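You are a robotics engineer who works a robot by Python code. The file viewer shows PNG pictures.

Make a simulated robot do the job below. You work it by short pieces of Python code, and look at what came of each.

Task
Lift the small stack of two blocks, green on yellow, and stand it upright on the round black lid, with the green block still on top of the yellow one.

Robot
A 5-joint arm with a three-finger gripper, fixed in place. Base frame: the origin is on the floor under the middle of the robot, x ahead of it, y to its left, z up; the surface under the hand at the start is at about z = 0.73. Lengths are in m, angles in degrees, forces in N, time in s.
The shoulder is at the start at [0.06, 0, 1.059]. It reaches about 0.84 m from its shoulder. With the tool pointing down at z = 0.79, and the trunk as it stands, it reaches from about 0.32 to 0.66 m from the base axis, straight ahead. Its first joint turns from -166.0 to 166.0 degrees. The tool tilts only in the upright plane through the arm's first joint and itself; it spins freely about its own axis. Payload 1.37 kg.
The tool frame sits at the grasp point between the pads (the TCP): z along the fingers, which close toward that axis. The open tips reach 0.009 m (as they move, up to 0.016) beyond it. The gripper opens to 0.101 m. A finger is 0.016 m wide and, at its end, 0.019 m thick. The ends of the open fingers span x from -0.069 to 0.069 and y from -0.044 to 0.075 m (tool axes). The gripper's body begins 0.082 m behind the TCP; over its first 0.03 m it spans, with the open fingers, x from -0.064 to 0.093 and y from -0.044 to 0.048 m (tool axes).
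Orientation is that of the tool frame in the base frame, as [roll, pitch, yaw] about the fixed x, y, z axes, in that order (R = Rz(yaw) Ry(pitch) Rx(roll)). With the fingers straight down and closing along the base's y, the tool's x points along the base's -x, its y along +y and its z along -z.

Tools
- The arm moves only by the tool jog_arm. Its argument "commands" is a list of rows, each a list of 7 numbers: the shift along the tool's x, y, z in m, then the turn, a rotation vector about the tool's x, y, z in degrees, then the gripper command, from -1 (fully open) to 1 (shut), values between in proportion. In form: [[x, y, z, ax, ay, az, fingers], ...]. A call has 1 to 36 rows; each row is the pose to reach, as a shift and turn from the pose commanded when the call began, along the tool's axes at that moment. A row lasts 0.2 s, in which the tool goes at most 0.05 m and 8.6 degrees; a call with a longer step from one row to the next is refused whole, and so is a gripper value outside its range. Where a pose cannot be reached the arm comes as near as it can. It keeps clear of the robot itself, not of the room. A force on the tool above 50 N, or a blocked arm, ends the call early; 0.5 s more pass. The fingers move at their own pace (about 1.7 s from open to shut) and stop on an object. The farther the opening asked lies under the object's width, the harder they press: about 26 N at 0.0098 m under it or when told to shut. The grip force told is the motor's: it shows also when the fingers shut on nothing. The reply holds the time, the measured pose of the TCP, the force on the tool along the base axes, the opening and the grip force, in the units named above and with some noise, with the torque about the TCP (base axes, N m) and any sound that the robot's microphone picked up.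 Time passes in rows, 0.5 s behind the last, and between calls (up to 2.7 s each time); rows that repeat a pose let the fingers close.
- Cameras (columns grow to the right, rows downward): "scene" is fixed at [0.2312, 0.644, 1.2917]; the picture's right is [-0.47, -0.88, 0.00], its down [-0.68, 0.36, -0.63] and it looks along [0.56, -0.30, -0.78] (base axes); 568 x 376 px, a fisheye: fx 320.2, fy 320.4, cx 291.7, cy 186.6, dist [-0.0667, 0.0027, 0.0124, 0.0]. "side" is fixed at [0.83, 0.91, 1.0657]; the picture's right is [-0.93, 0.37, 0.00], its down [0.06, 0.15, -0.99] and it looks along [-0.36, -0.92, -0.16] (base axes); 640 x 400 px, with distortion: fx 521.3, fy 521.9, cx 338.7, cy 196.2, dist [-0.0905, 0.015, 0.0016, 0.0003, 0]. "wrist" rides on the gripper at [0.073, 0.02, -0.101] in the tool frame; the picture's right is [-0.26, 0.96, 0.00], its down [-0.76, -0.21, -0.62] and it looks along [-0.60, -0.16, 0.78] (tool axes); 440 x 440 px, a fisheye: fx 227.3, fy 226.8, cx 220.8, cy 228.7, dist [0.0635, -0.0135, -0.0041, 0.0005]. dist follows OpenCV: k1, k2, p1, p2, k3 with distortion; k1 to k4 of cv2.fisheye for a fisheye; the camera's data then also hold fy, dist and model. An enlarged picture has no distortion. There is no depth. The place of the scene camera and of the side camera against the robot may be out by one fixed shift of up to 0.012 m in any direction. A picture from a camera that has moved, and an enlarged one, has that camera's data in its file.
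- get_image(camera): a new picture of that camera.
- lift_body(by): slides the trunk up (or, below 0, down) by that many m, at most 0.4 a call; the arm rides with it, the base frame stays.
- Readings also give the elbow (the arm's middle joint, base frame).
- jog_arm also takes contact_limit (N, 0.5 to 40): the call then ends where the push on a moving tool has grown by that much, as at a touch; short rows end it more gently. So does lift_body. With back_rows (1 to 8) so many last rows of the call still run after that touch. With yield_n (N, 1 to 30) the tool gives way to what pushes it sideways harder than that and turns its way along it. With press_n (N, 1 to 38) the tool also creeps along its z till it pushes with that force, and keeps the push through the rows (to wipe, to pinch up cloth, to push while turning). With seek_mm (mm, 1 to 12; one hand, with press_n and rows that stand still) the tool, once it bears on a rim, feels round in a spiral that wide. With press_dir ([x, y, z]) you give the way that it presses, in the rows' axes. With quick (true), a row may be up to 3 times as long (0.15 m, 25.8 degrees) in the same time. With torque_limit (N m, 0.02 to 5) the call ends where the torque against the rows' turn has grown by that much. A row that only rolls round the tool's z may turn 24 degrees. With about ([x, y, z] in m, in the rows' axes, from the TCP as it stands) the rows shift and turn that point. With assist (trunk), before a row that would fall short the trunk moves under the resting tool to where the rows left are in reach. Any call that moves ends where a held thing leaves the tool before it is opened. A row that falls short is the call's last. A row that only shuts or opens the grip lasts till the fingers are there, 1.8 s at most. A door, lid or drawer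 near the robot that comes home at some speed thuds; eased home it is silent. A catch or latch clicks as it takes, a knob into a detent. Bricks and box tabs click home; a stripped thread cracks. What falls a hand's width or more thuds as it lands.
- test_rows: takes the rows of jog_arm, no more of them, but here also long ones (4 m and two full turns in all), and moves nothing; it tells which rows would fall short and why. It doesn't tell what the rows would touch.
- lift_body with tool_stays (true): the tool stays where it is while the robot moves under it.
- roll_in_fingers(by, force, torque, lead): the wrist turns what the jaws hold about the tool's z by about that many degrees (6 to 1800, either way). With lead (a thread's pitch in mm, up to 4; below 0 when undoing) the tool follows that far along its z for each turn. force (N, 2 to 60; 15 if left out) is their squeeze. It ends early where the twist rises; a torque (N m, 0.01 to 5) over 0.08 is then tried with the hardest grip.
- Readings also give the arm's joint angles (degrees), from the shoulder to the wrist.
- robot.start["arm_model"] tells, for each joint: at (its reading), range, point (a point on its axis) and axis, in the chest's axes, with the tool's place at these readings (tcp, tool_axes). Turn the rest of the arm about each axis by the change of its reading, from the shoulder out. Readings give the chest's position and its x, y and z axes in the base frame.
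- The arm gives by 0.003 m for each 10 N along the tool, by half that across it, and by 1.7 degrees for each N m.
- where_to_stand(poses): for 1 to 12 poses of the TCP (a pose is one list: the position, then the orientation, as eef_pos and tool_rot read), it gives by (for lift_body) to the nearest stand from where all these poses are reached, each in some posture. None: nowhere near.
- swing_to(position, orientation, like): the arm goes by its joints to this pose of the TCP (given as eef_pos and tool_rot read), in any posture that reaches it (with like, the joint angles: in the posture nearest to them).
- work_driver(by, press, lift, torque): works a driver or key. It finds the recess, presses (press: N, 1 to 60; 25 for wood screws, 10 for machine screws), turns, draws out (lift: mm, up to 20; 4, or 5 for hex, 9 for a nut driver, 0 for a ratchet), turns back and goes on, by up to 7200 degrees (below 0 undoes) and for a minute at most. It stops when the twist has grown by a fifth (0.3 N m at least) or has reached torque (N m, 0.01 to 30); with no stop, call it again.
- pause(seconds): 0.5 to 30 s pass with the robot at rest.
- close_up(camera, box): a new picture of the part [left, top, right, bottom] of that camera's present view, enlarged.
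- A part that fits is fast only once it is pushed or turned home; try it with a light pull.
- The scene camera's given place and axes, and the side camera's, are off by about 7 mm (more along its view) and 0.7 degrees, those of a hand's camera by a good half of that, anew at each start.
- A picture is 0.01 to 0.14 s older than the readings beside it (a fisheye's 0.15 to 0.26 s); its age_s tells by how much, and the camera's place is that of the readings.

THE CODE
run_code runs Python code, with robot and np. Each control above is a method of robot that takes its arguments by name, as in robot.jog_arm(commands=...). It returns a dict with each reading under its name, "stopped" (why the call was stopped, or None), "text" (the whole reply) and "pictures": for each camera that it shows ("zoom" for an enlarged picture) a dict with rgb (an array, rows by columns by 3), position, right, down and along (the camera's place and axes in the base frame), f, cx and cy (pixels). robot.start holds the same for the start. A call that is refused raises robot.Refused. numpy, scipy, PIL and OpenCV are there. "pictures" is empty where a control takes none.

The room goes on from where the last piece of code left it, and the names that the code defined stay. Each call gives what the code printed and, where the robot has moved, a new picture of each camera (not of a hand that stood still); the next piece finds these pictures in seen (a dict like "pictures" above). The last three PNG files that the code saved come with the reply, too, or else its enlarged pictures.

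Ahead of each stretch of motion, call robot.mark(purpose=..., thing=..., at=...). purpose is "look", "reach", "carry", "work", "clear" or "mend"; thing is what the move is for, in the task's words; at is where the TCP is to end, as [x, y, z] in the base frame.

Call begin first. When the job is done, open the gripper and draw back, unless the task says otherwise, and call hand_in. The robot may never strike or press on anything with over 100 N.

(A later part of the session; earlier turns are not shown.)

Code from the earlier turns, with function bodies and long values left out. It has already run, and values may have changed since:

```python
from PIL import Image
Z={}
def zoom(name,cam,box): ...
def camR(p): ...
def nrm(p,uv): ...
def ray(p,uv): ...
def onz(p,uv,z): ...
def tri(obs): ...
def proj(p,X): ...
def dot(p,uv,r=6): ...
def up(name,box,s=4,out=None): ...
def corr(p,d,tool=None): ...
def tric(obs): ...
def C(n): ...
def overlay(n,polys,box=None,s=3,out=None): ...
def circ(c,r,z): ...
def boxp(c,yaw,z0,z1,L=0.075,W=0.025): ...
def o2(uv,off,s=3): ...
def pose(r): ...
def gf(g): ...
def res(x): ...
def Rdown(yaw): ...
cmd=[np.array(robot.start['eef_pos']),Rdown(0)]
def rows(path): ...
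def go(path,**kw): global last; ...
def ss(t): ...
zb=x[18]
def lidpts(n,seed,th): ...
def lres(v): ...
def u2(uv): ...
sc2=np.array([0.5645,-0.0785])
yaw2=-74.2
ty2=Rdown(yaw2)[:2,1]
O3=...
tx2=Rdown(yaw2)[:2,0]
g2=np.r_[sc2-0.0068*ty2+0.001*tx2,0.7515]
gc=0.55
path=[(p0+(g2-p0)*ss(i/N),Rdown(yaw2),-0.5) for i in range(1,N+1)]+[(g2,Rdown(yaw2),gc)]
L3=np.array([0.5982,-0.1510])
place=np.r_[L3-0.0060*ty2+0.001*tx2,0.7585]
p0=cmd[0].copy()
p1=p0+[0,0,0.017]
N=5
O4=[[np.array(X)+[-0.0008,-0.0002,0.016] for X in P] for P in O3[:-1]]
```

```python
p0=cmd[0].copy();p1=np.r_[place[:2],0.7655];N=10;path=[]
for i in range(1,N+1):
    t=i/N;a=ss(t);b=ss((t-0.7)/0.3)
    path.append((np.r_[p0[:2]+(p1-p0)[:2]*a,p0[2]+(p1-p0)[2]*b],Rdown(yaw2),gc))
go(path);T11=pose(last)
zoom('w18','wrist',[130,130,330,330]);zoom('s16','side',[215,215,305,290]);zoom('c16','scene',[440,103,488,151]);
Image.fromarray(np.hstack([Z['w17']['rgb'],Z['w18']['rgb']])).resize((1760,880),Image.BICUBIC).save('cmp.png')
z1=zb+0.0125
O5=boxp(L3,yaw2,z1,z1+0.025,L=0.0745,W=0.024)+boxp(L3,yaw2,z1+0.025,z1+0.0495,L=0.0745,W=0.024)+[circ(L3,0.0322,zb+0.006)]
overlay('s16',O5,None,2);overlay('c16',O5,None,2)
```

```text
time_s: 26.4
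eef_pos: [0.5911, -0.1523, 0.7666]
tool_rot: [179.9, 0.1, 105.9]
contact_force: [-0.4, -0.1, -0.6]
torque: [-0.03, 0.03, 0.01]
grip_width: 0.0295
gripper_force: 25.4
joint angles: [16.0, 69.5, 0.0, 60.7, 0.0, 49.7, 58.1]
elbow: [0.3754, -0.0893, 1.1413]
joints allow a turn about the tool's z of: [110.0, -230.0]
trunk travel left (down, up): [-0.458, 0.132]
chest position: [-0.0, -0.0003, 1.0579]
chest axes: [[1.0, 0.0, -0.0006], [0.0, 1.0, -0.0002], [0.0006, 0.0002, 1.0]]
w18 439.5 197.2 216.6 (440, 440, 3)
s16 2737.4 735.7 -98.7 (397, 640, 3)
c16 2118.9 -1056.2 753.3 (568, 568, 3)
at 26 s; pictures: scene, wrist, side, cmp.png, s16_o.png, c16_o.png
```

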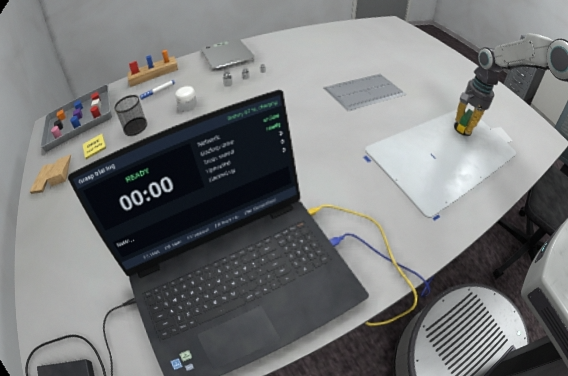

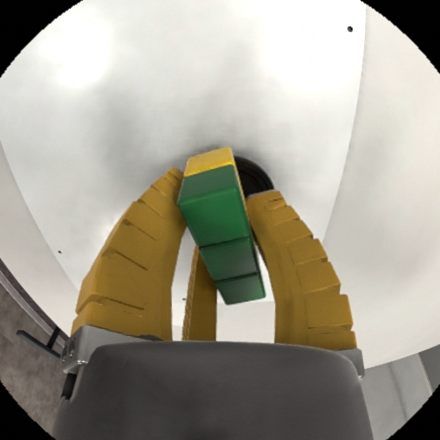

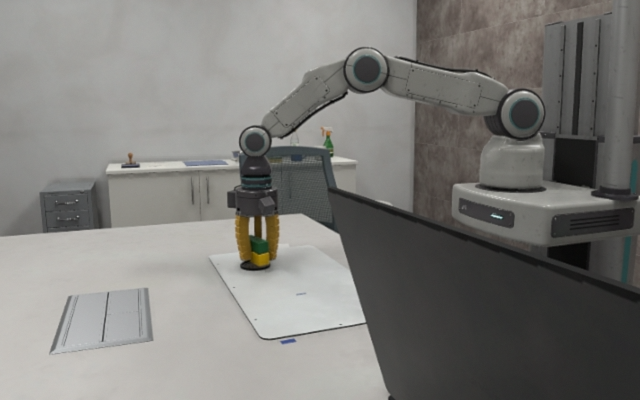

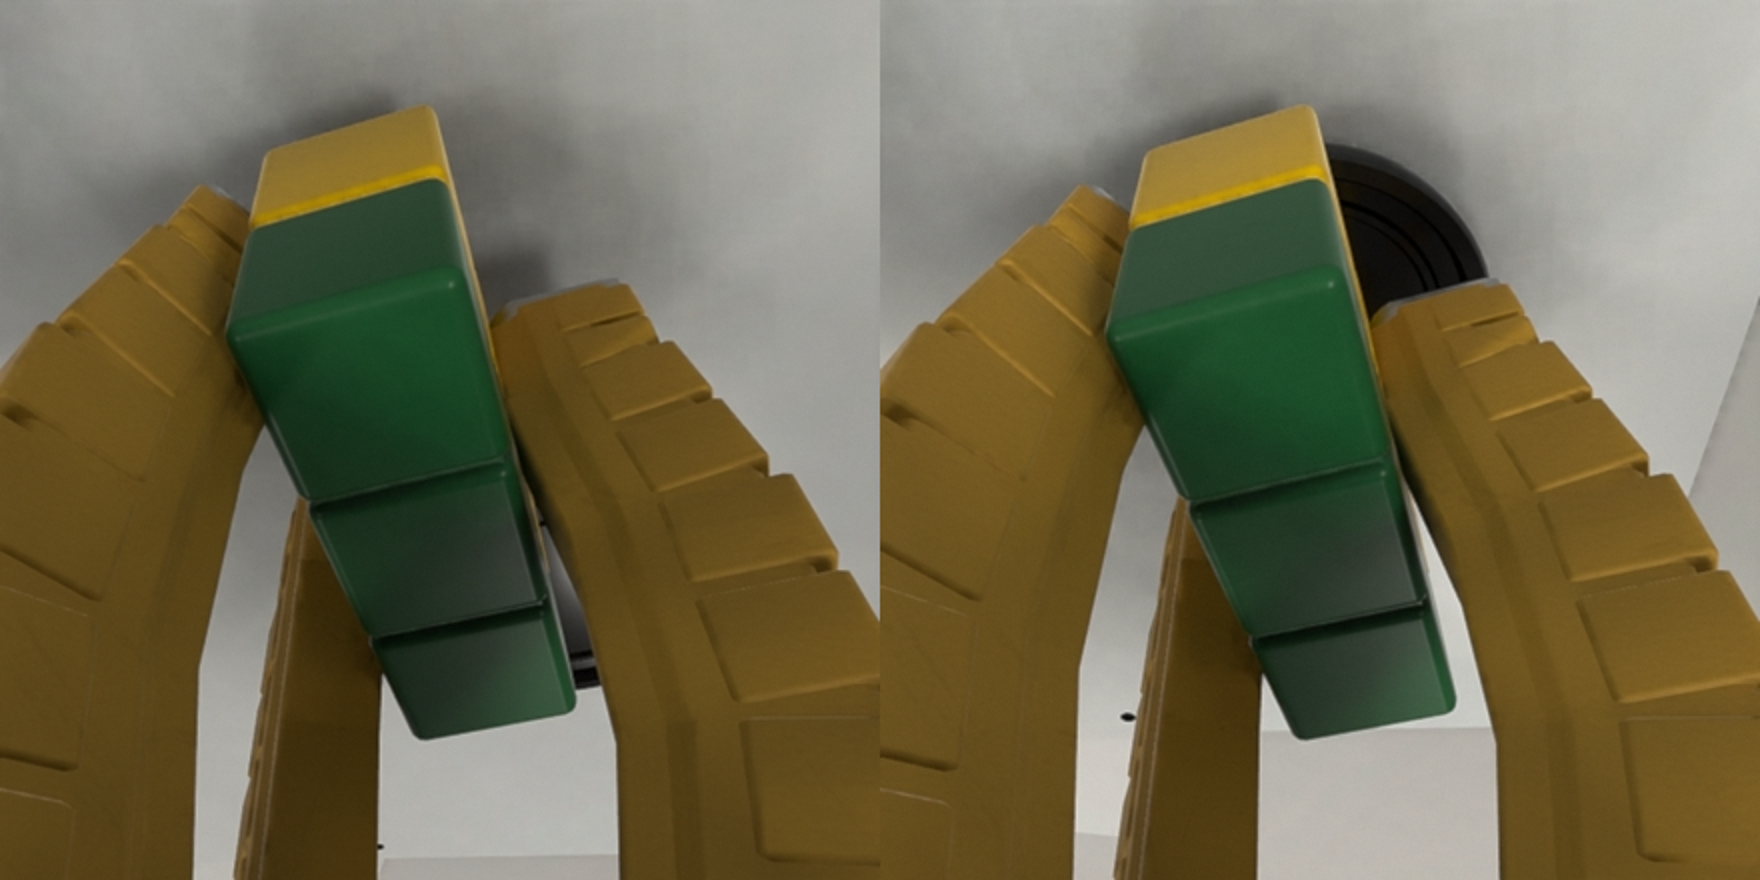

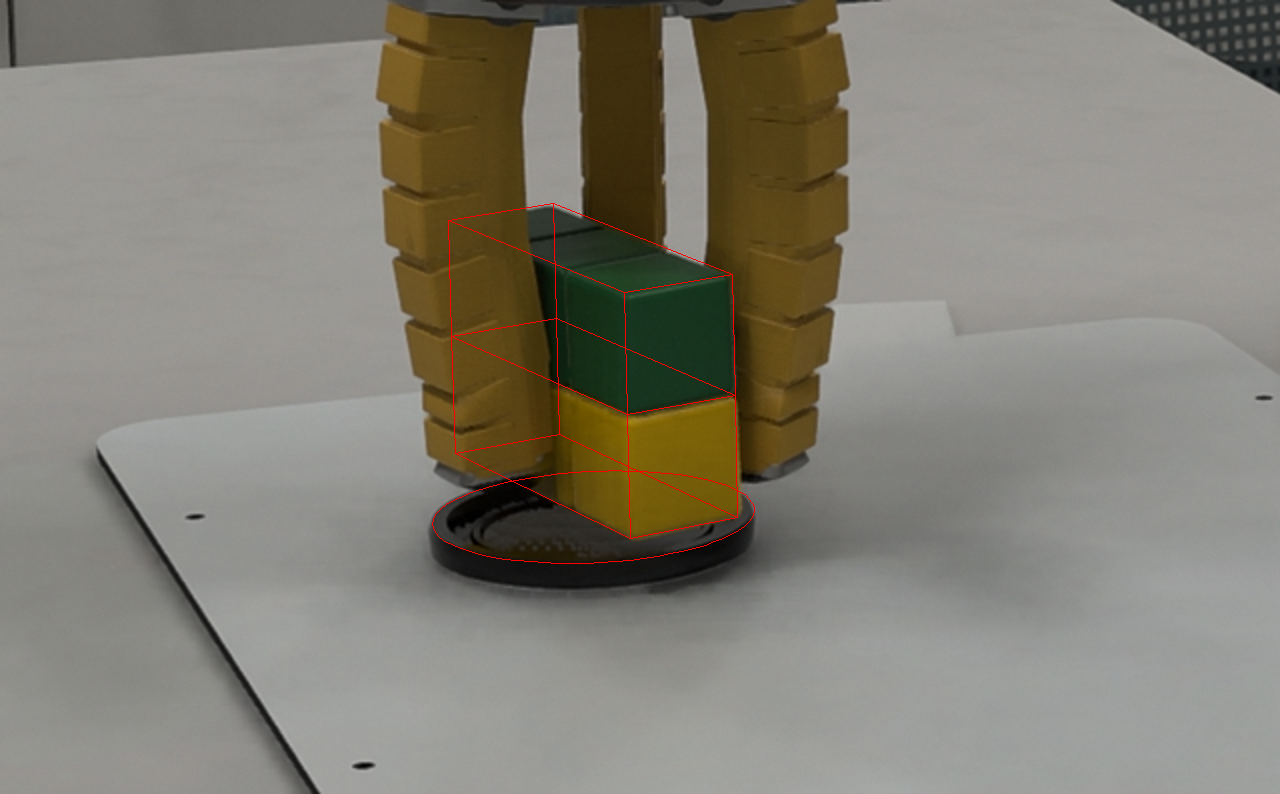

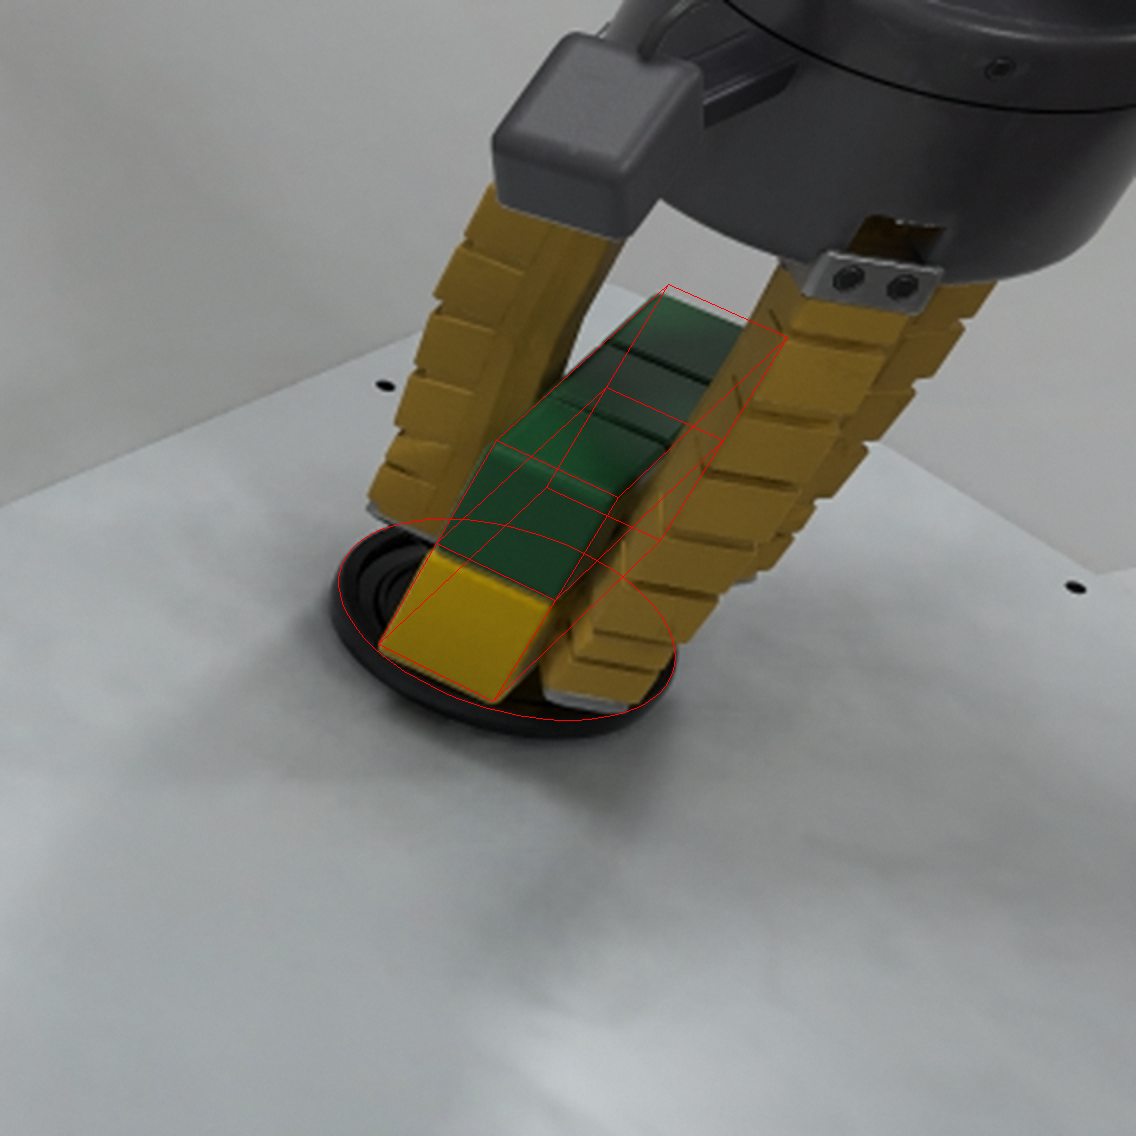

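```python
p0=cmd[0].copy()
go([(p0+[0,0,-dz],Rdown(yaw2),gc) for dz in [0.0015,0.0033,0.0048,0.006,0.007,0.008,0.009]],contact_limit=2.5);T12=pose(last)
zoom('w19','wrist',[130,130,330,330]);zoom('s17','side',[220,225,295,280]);zoom('c17','scene',[440,103,488,151]);
```

```text
time_s: 28.2
eef_pos: [0.5922, -0.1523, 0.7592]
tool_rot: [179.9, 0.1, 105.9]
contact_force: [-0.2, -0.3, 0.9]
torque: [-0.02, -0.01, -0.01]
grip_width: 0.0295
gripper_force: 26.0
joint angles: [15.9, 70.2, 0.0, 60.5, 0.0, 49.1, 58.2]
elbow: [0.3785, -0.0889, 1.1394]
joints allow a turn about the tool's z of: [110.0, -230.0]
trunk travel left (down, up): [-0.458, 0.132]
chest position: [-0.0002, -0.0003, 1.0579]
chest axes: [[1.0, 0.0, -0.0004], [0.0, 1.0, -0.0002], [0.0004, 0.0002, 1.0]]
stopped in row 7: the force on the tool changed by as much as was asked; the commanded pose now lies on the row's line, as far along as the tool got
w19 439.5 197.2 216.6 (440, 440, 3)
s17 3731.7 904.1 -206.3 (397, 640, 3)
c17 2118.9 -1056.2 753.3 (568, 568, 3)
at 28 s; pictures: scene, wrist, side, w19.png, s17.png, c17.png
```

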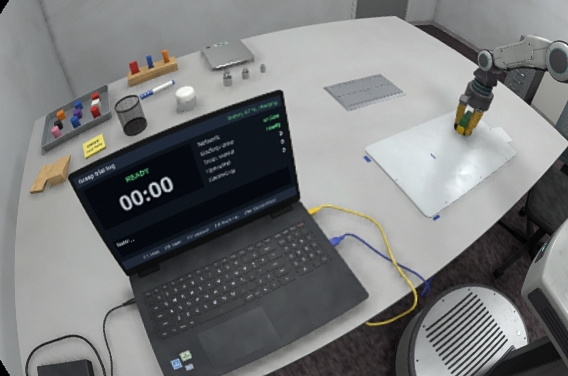

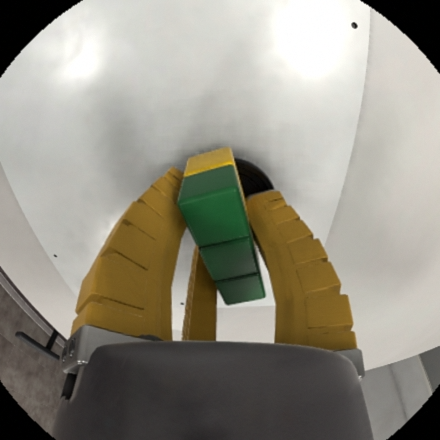

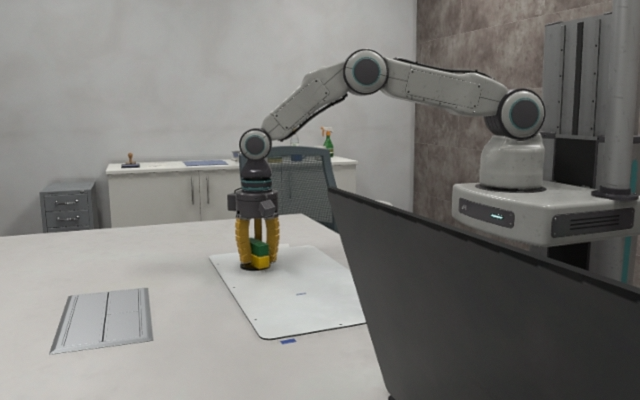

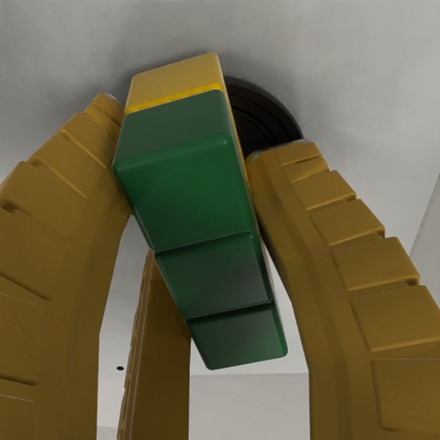

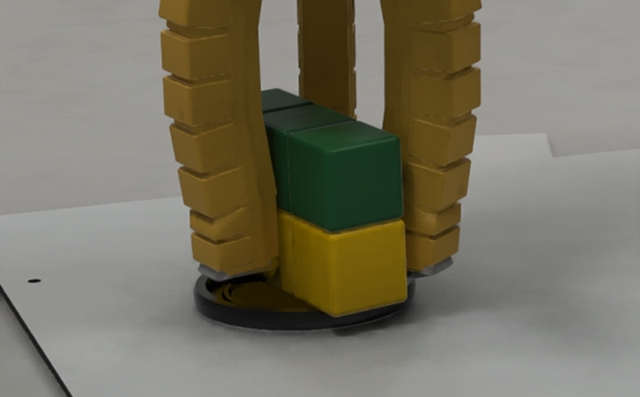

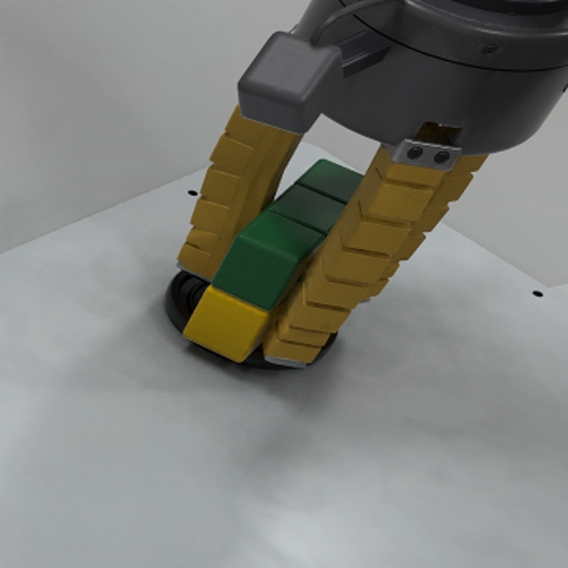

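```python
cmd[0]=np.r_[cmd[0][:2],0.7588]
p0=cmd[0].copy();p1=p0+[0,0,0.12];N=8
robot.mark(purpose='clear',thing='stack of two blocks',at=[float(v) for v in p1])
go([(p0,Rdown(yaw2),-0.3)]+[(p0+(p1-p0)*ss(i/N),Rdown(yaw2),max(-1,-0.3-0.2*i)) for i in range(1,N+1)])
zoom('w20','wrist',[160,110,280,230]);zoom('s18','side',[220,225,295,280]);zoom('c18','scene',[440,103,488,151]);
```

```text
time_s: 31.0
eef_pos: [0.5925, -0.1509, 0.8802]
tool_rot: [179.8, 0.1, 105.9]
contact_force: [-0.5, -0.3, 0.0]
torque: [0.01, 0.02, 0.01]
grip_width: 0.0982
gripper_force: 0.1
joint angles: [15.9, 57.6, 0.0, 61.0, 0.0, 61.2, 58.2]
elbow: [0.3506, -0.0823, 1.2123]
joints allow a turn about the tool's z of: [110.0, -230.0]
trunk travel left (down, up): [-0.458, 0.132]
chest position: [-0.0002, -0.0002, 1.0579]
chest axes: [[1.0, 0.0, -0.0004], [0.0, 1.0, -0.0003], [0.0004, 0.0003, 1.0]]
w20 752.4 222.9 435.2 (440, 440, 3)
s18 3731.7 904.1 -206.3 (397, 640, 3)
c18 2118.9 -1056.2 753.3 (568, 568, 3)
at 31 s; pictures: scene, wrist, side, w20.png, s18.png, c18.png
```

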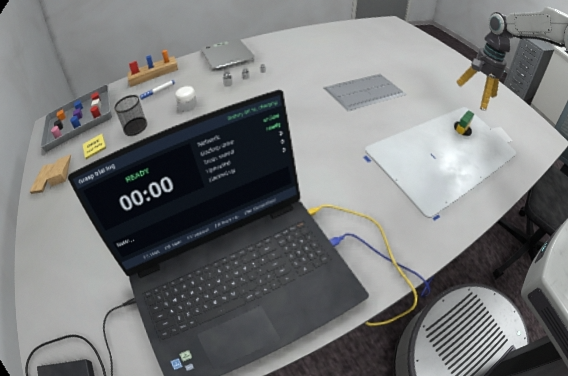

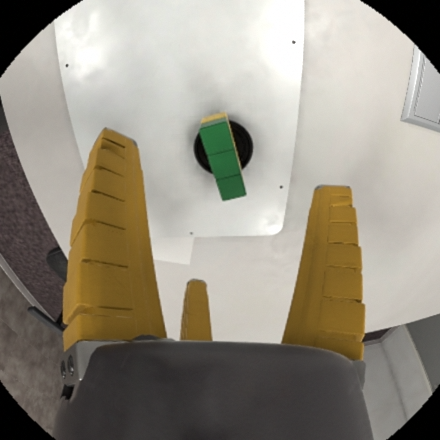

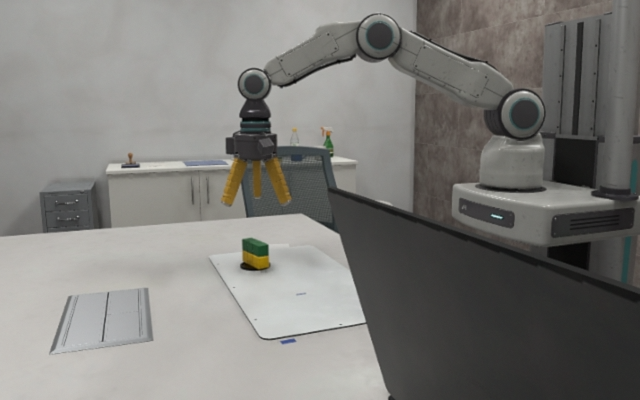

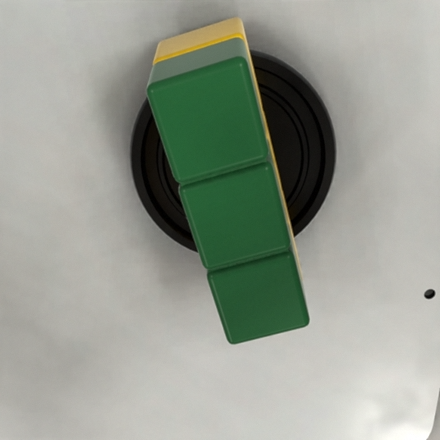

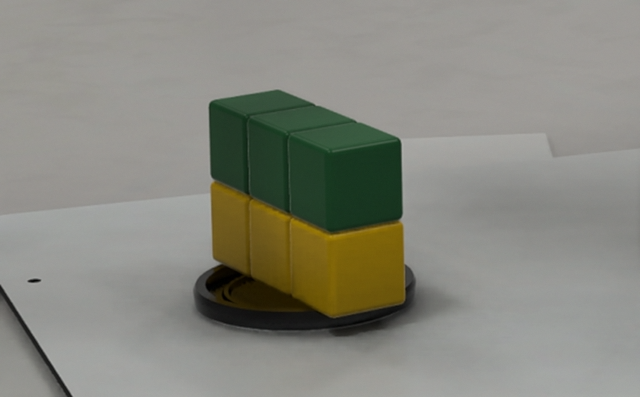

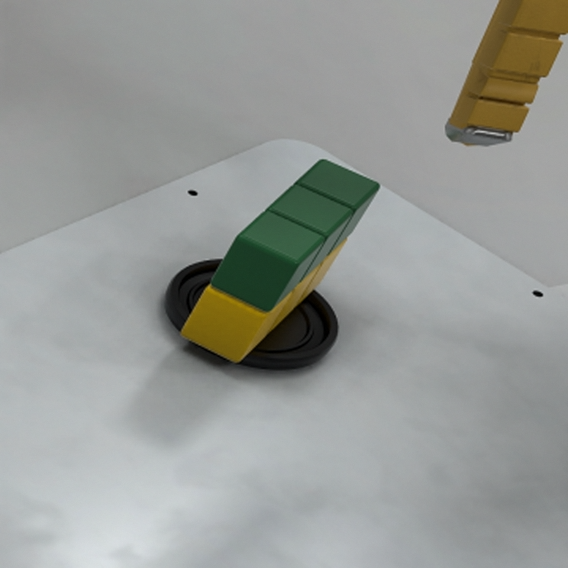

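Request:
hand_in()

```text
Handed in.
```

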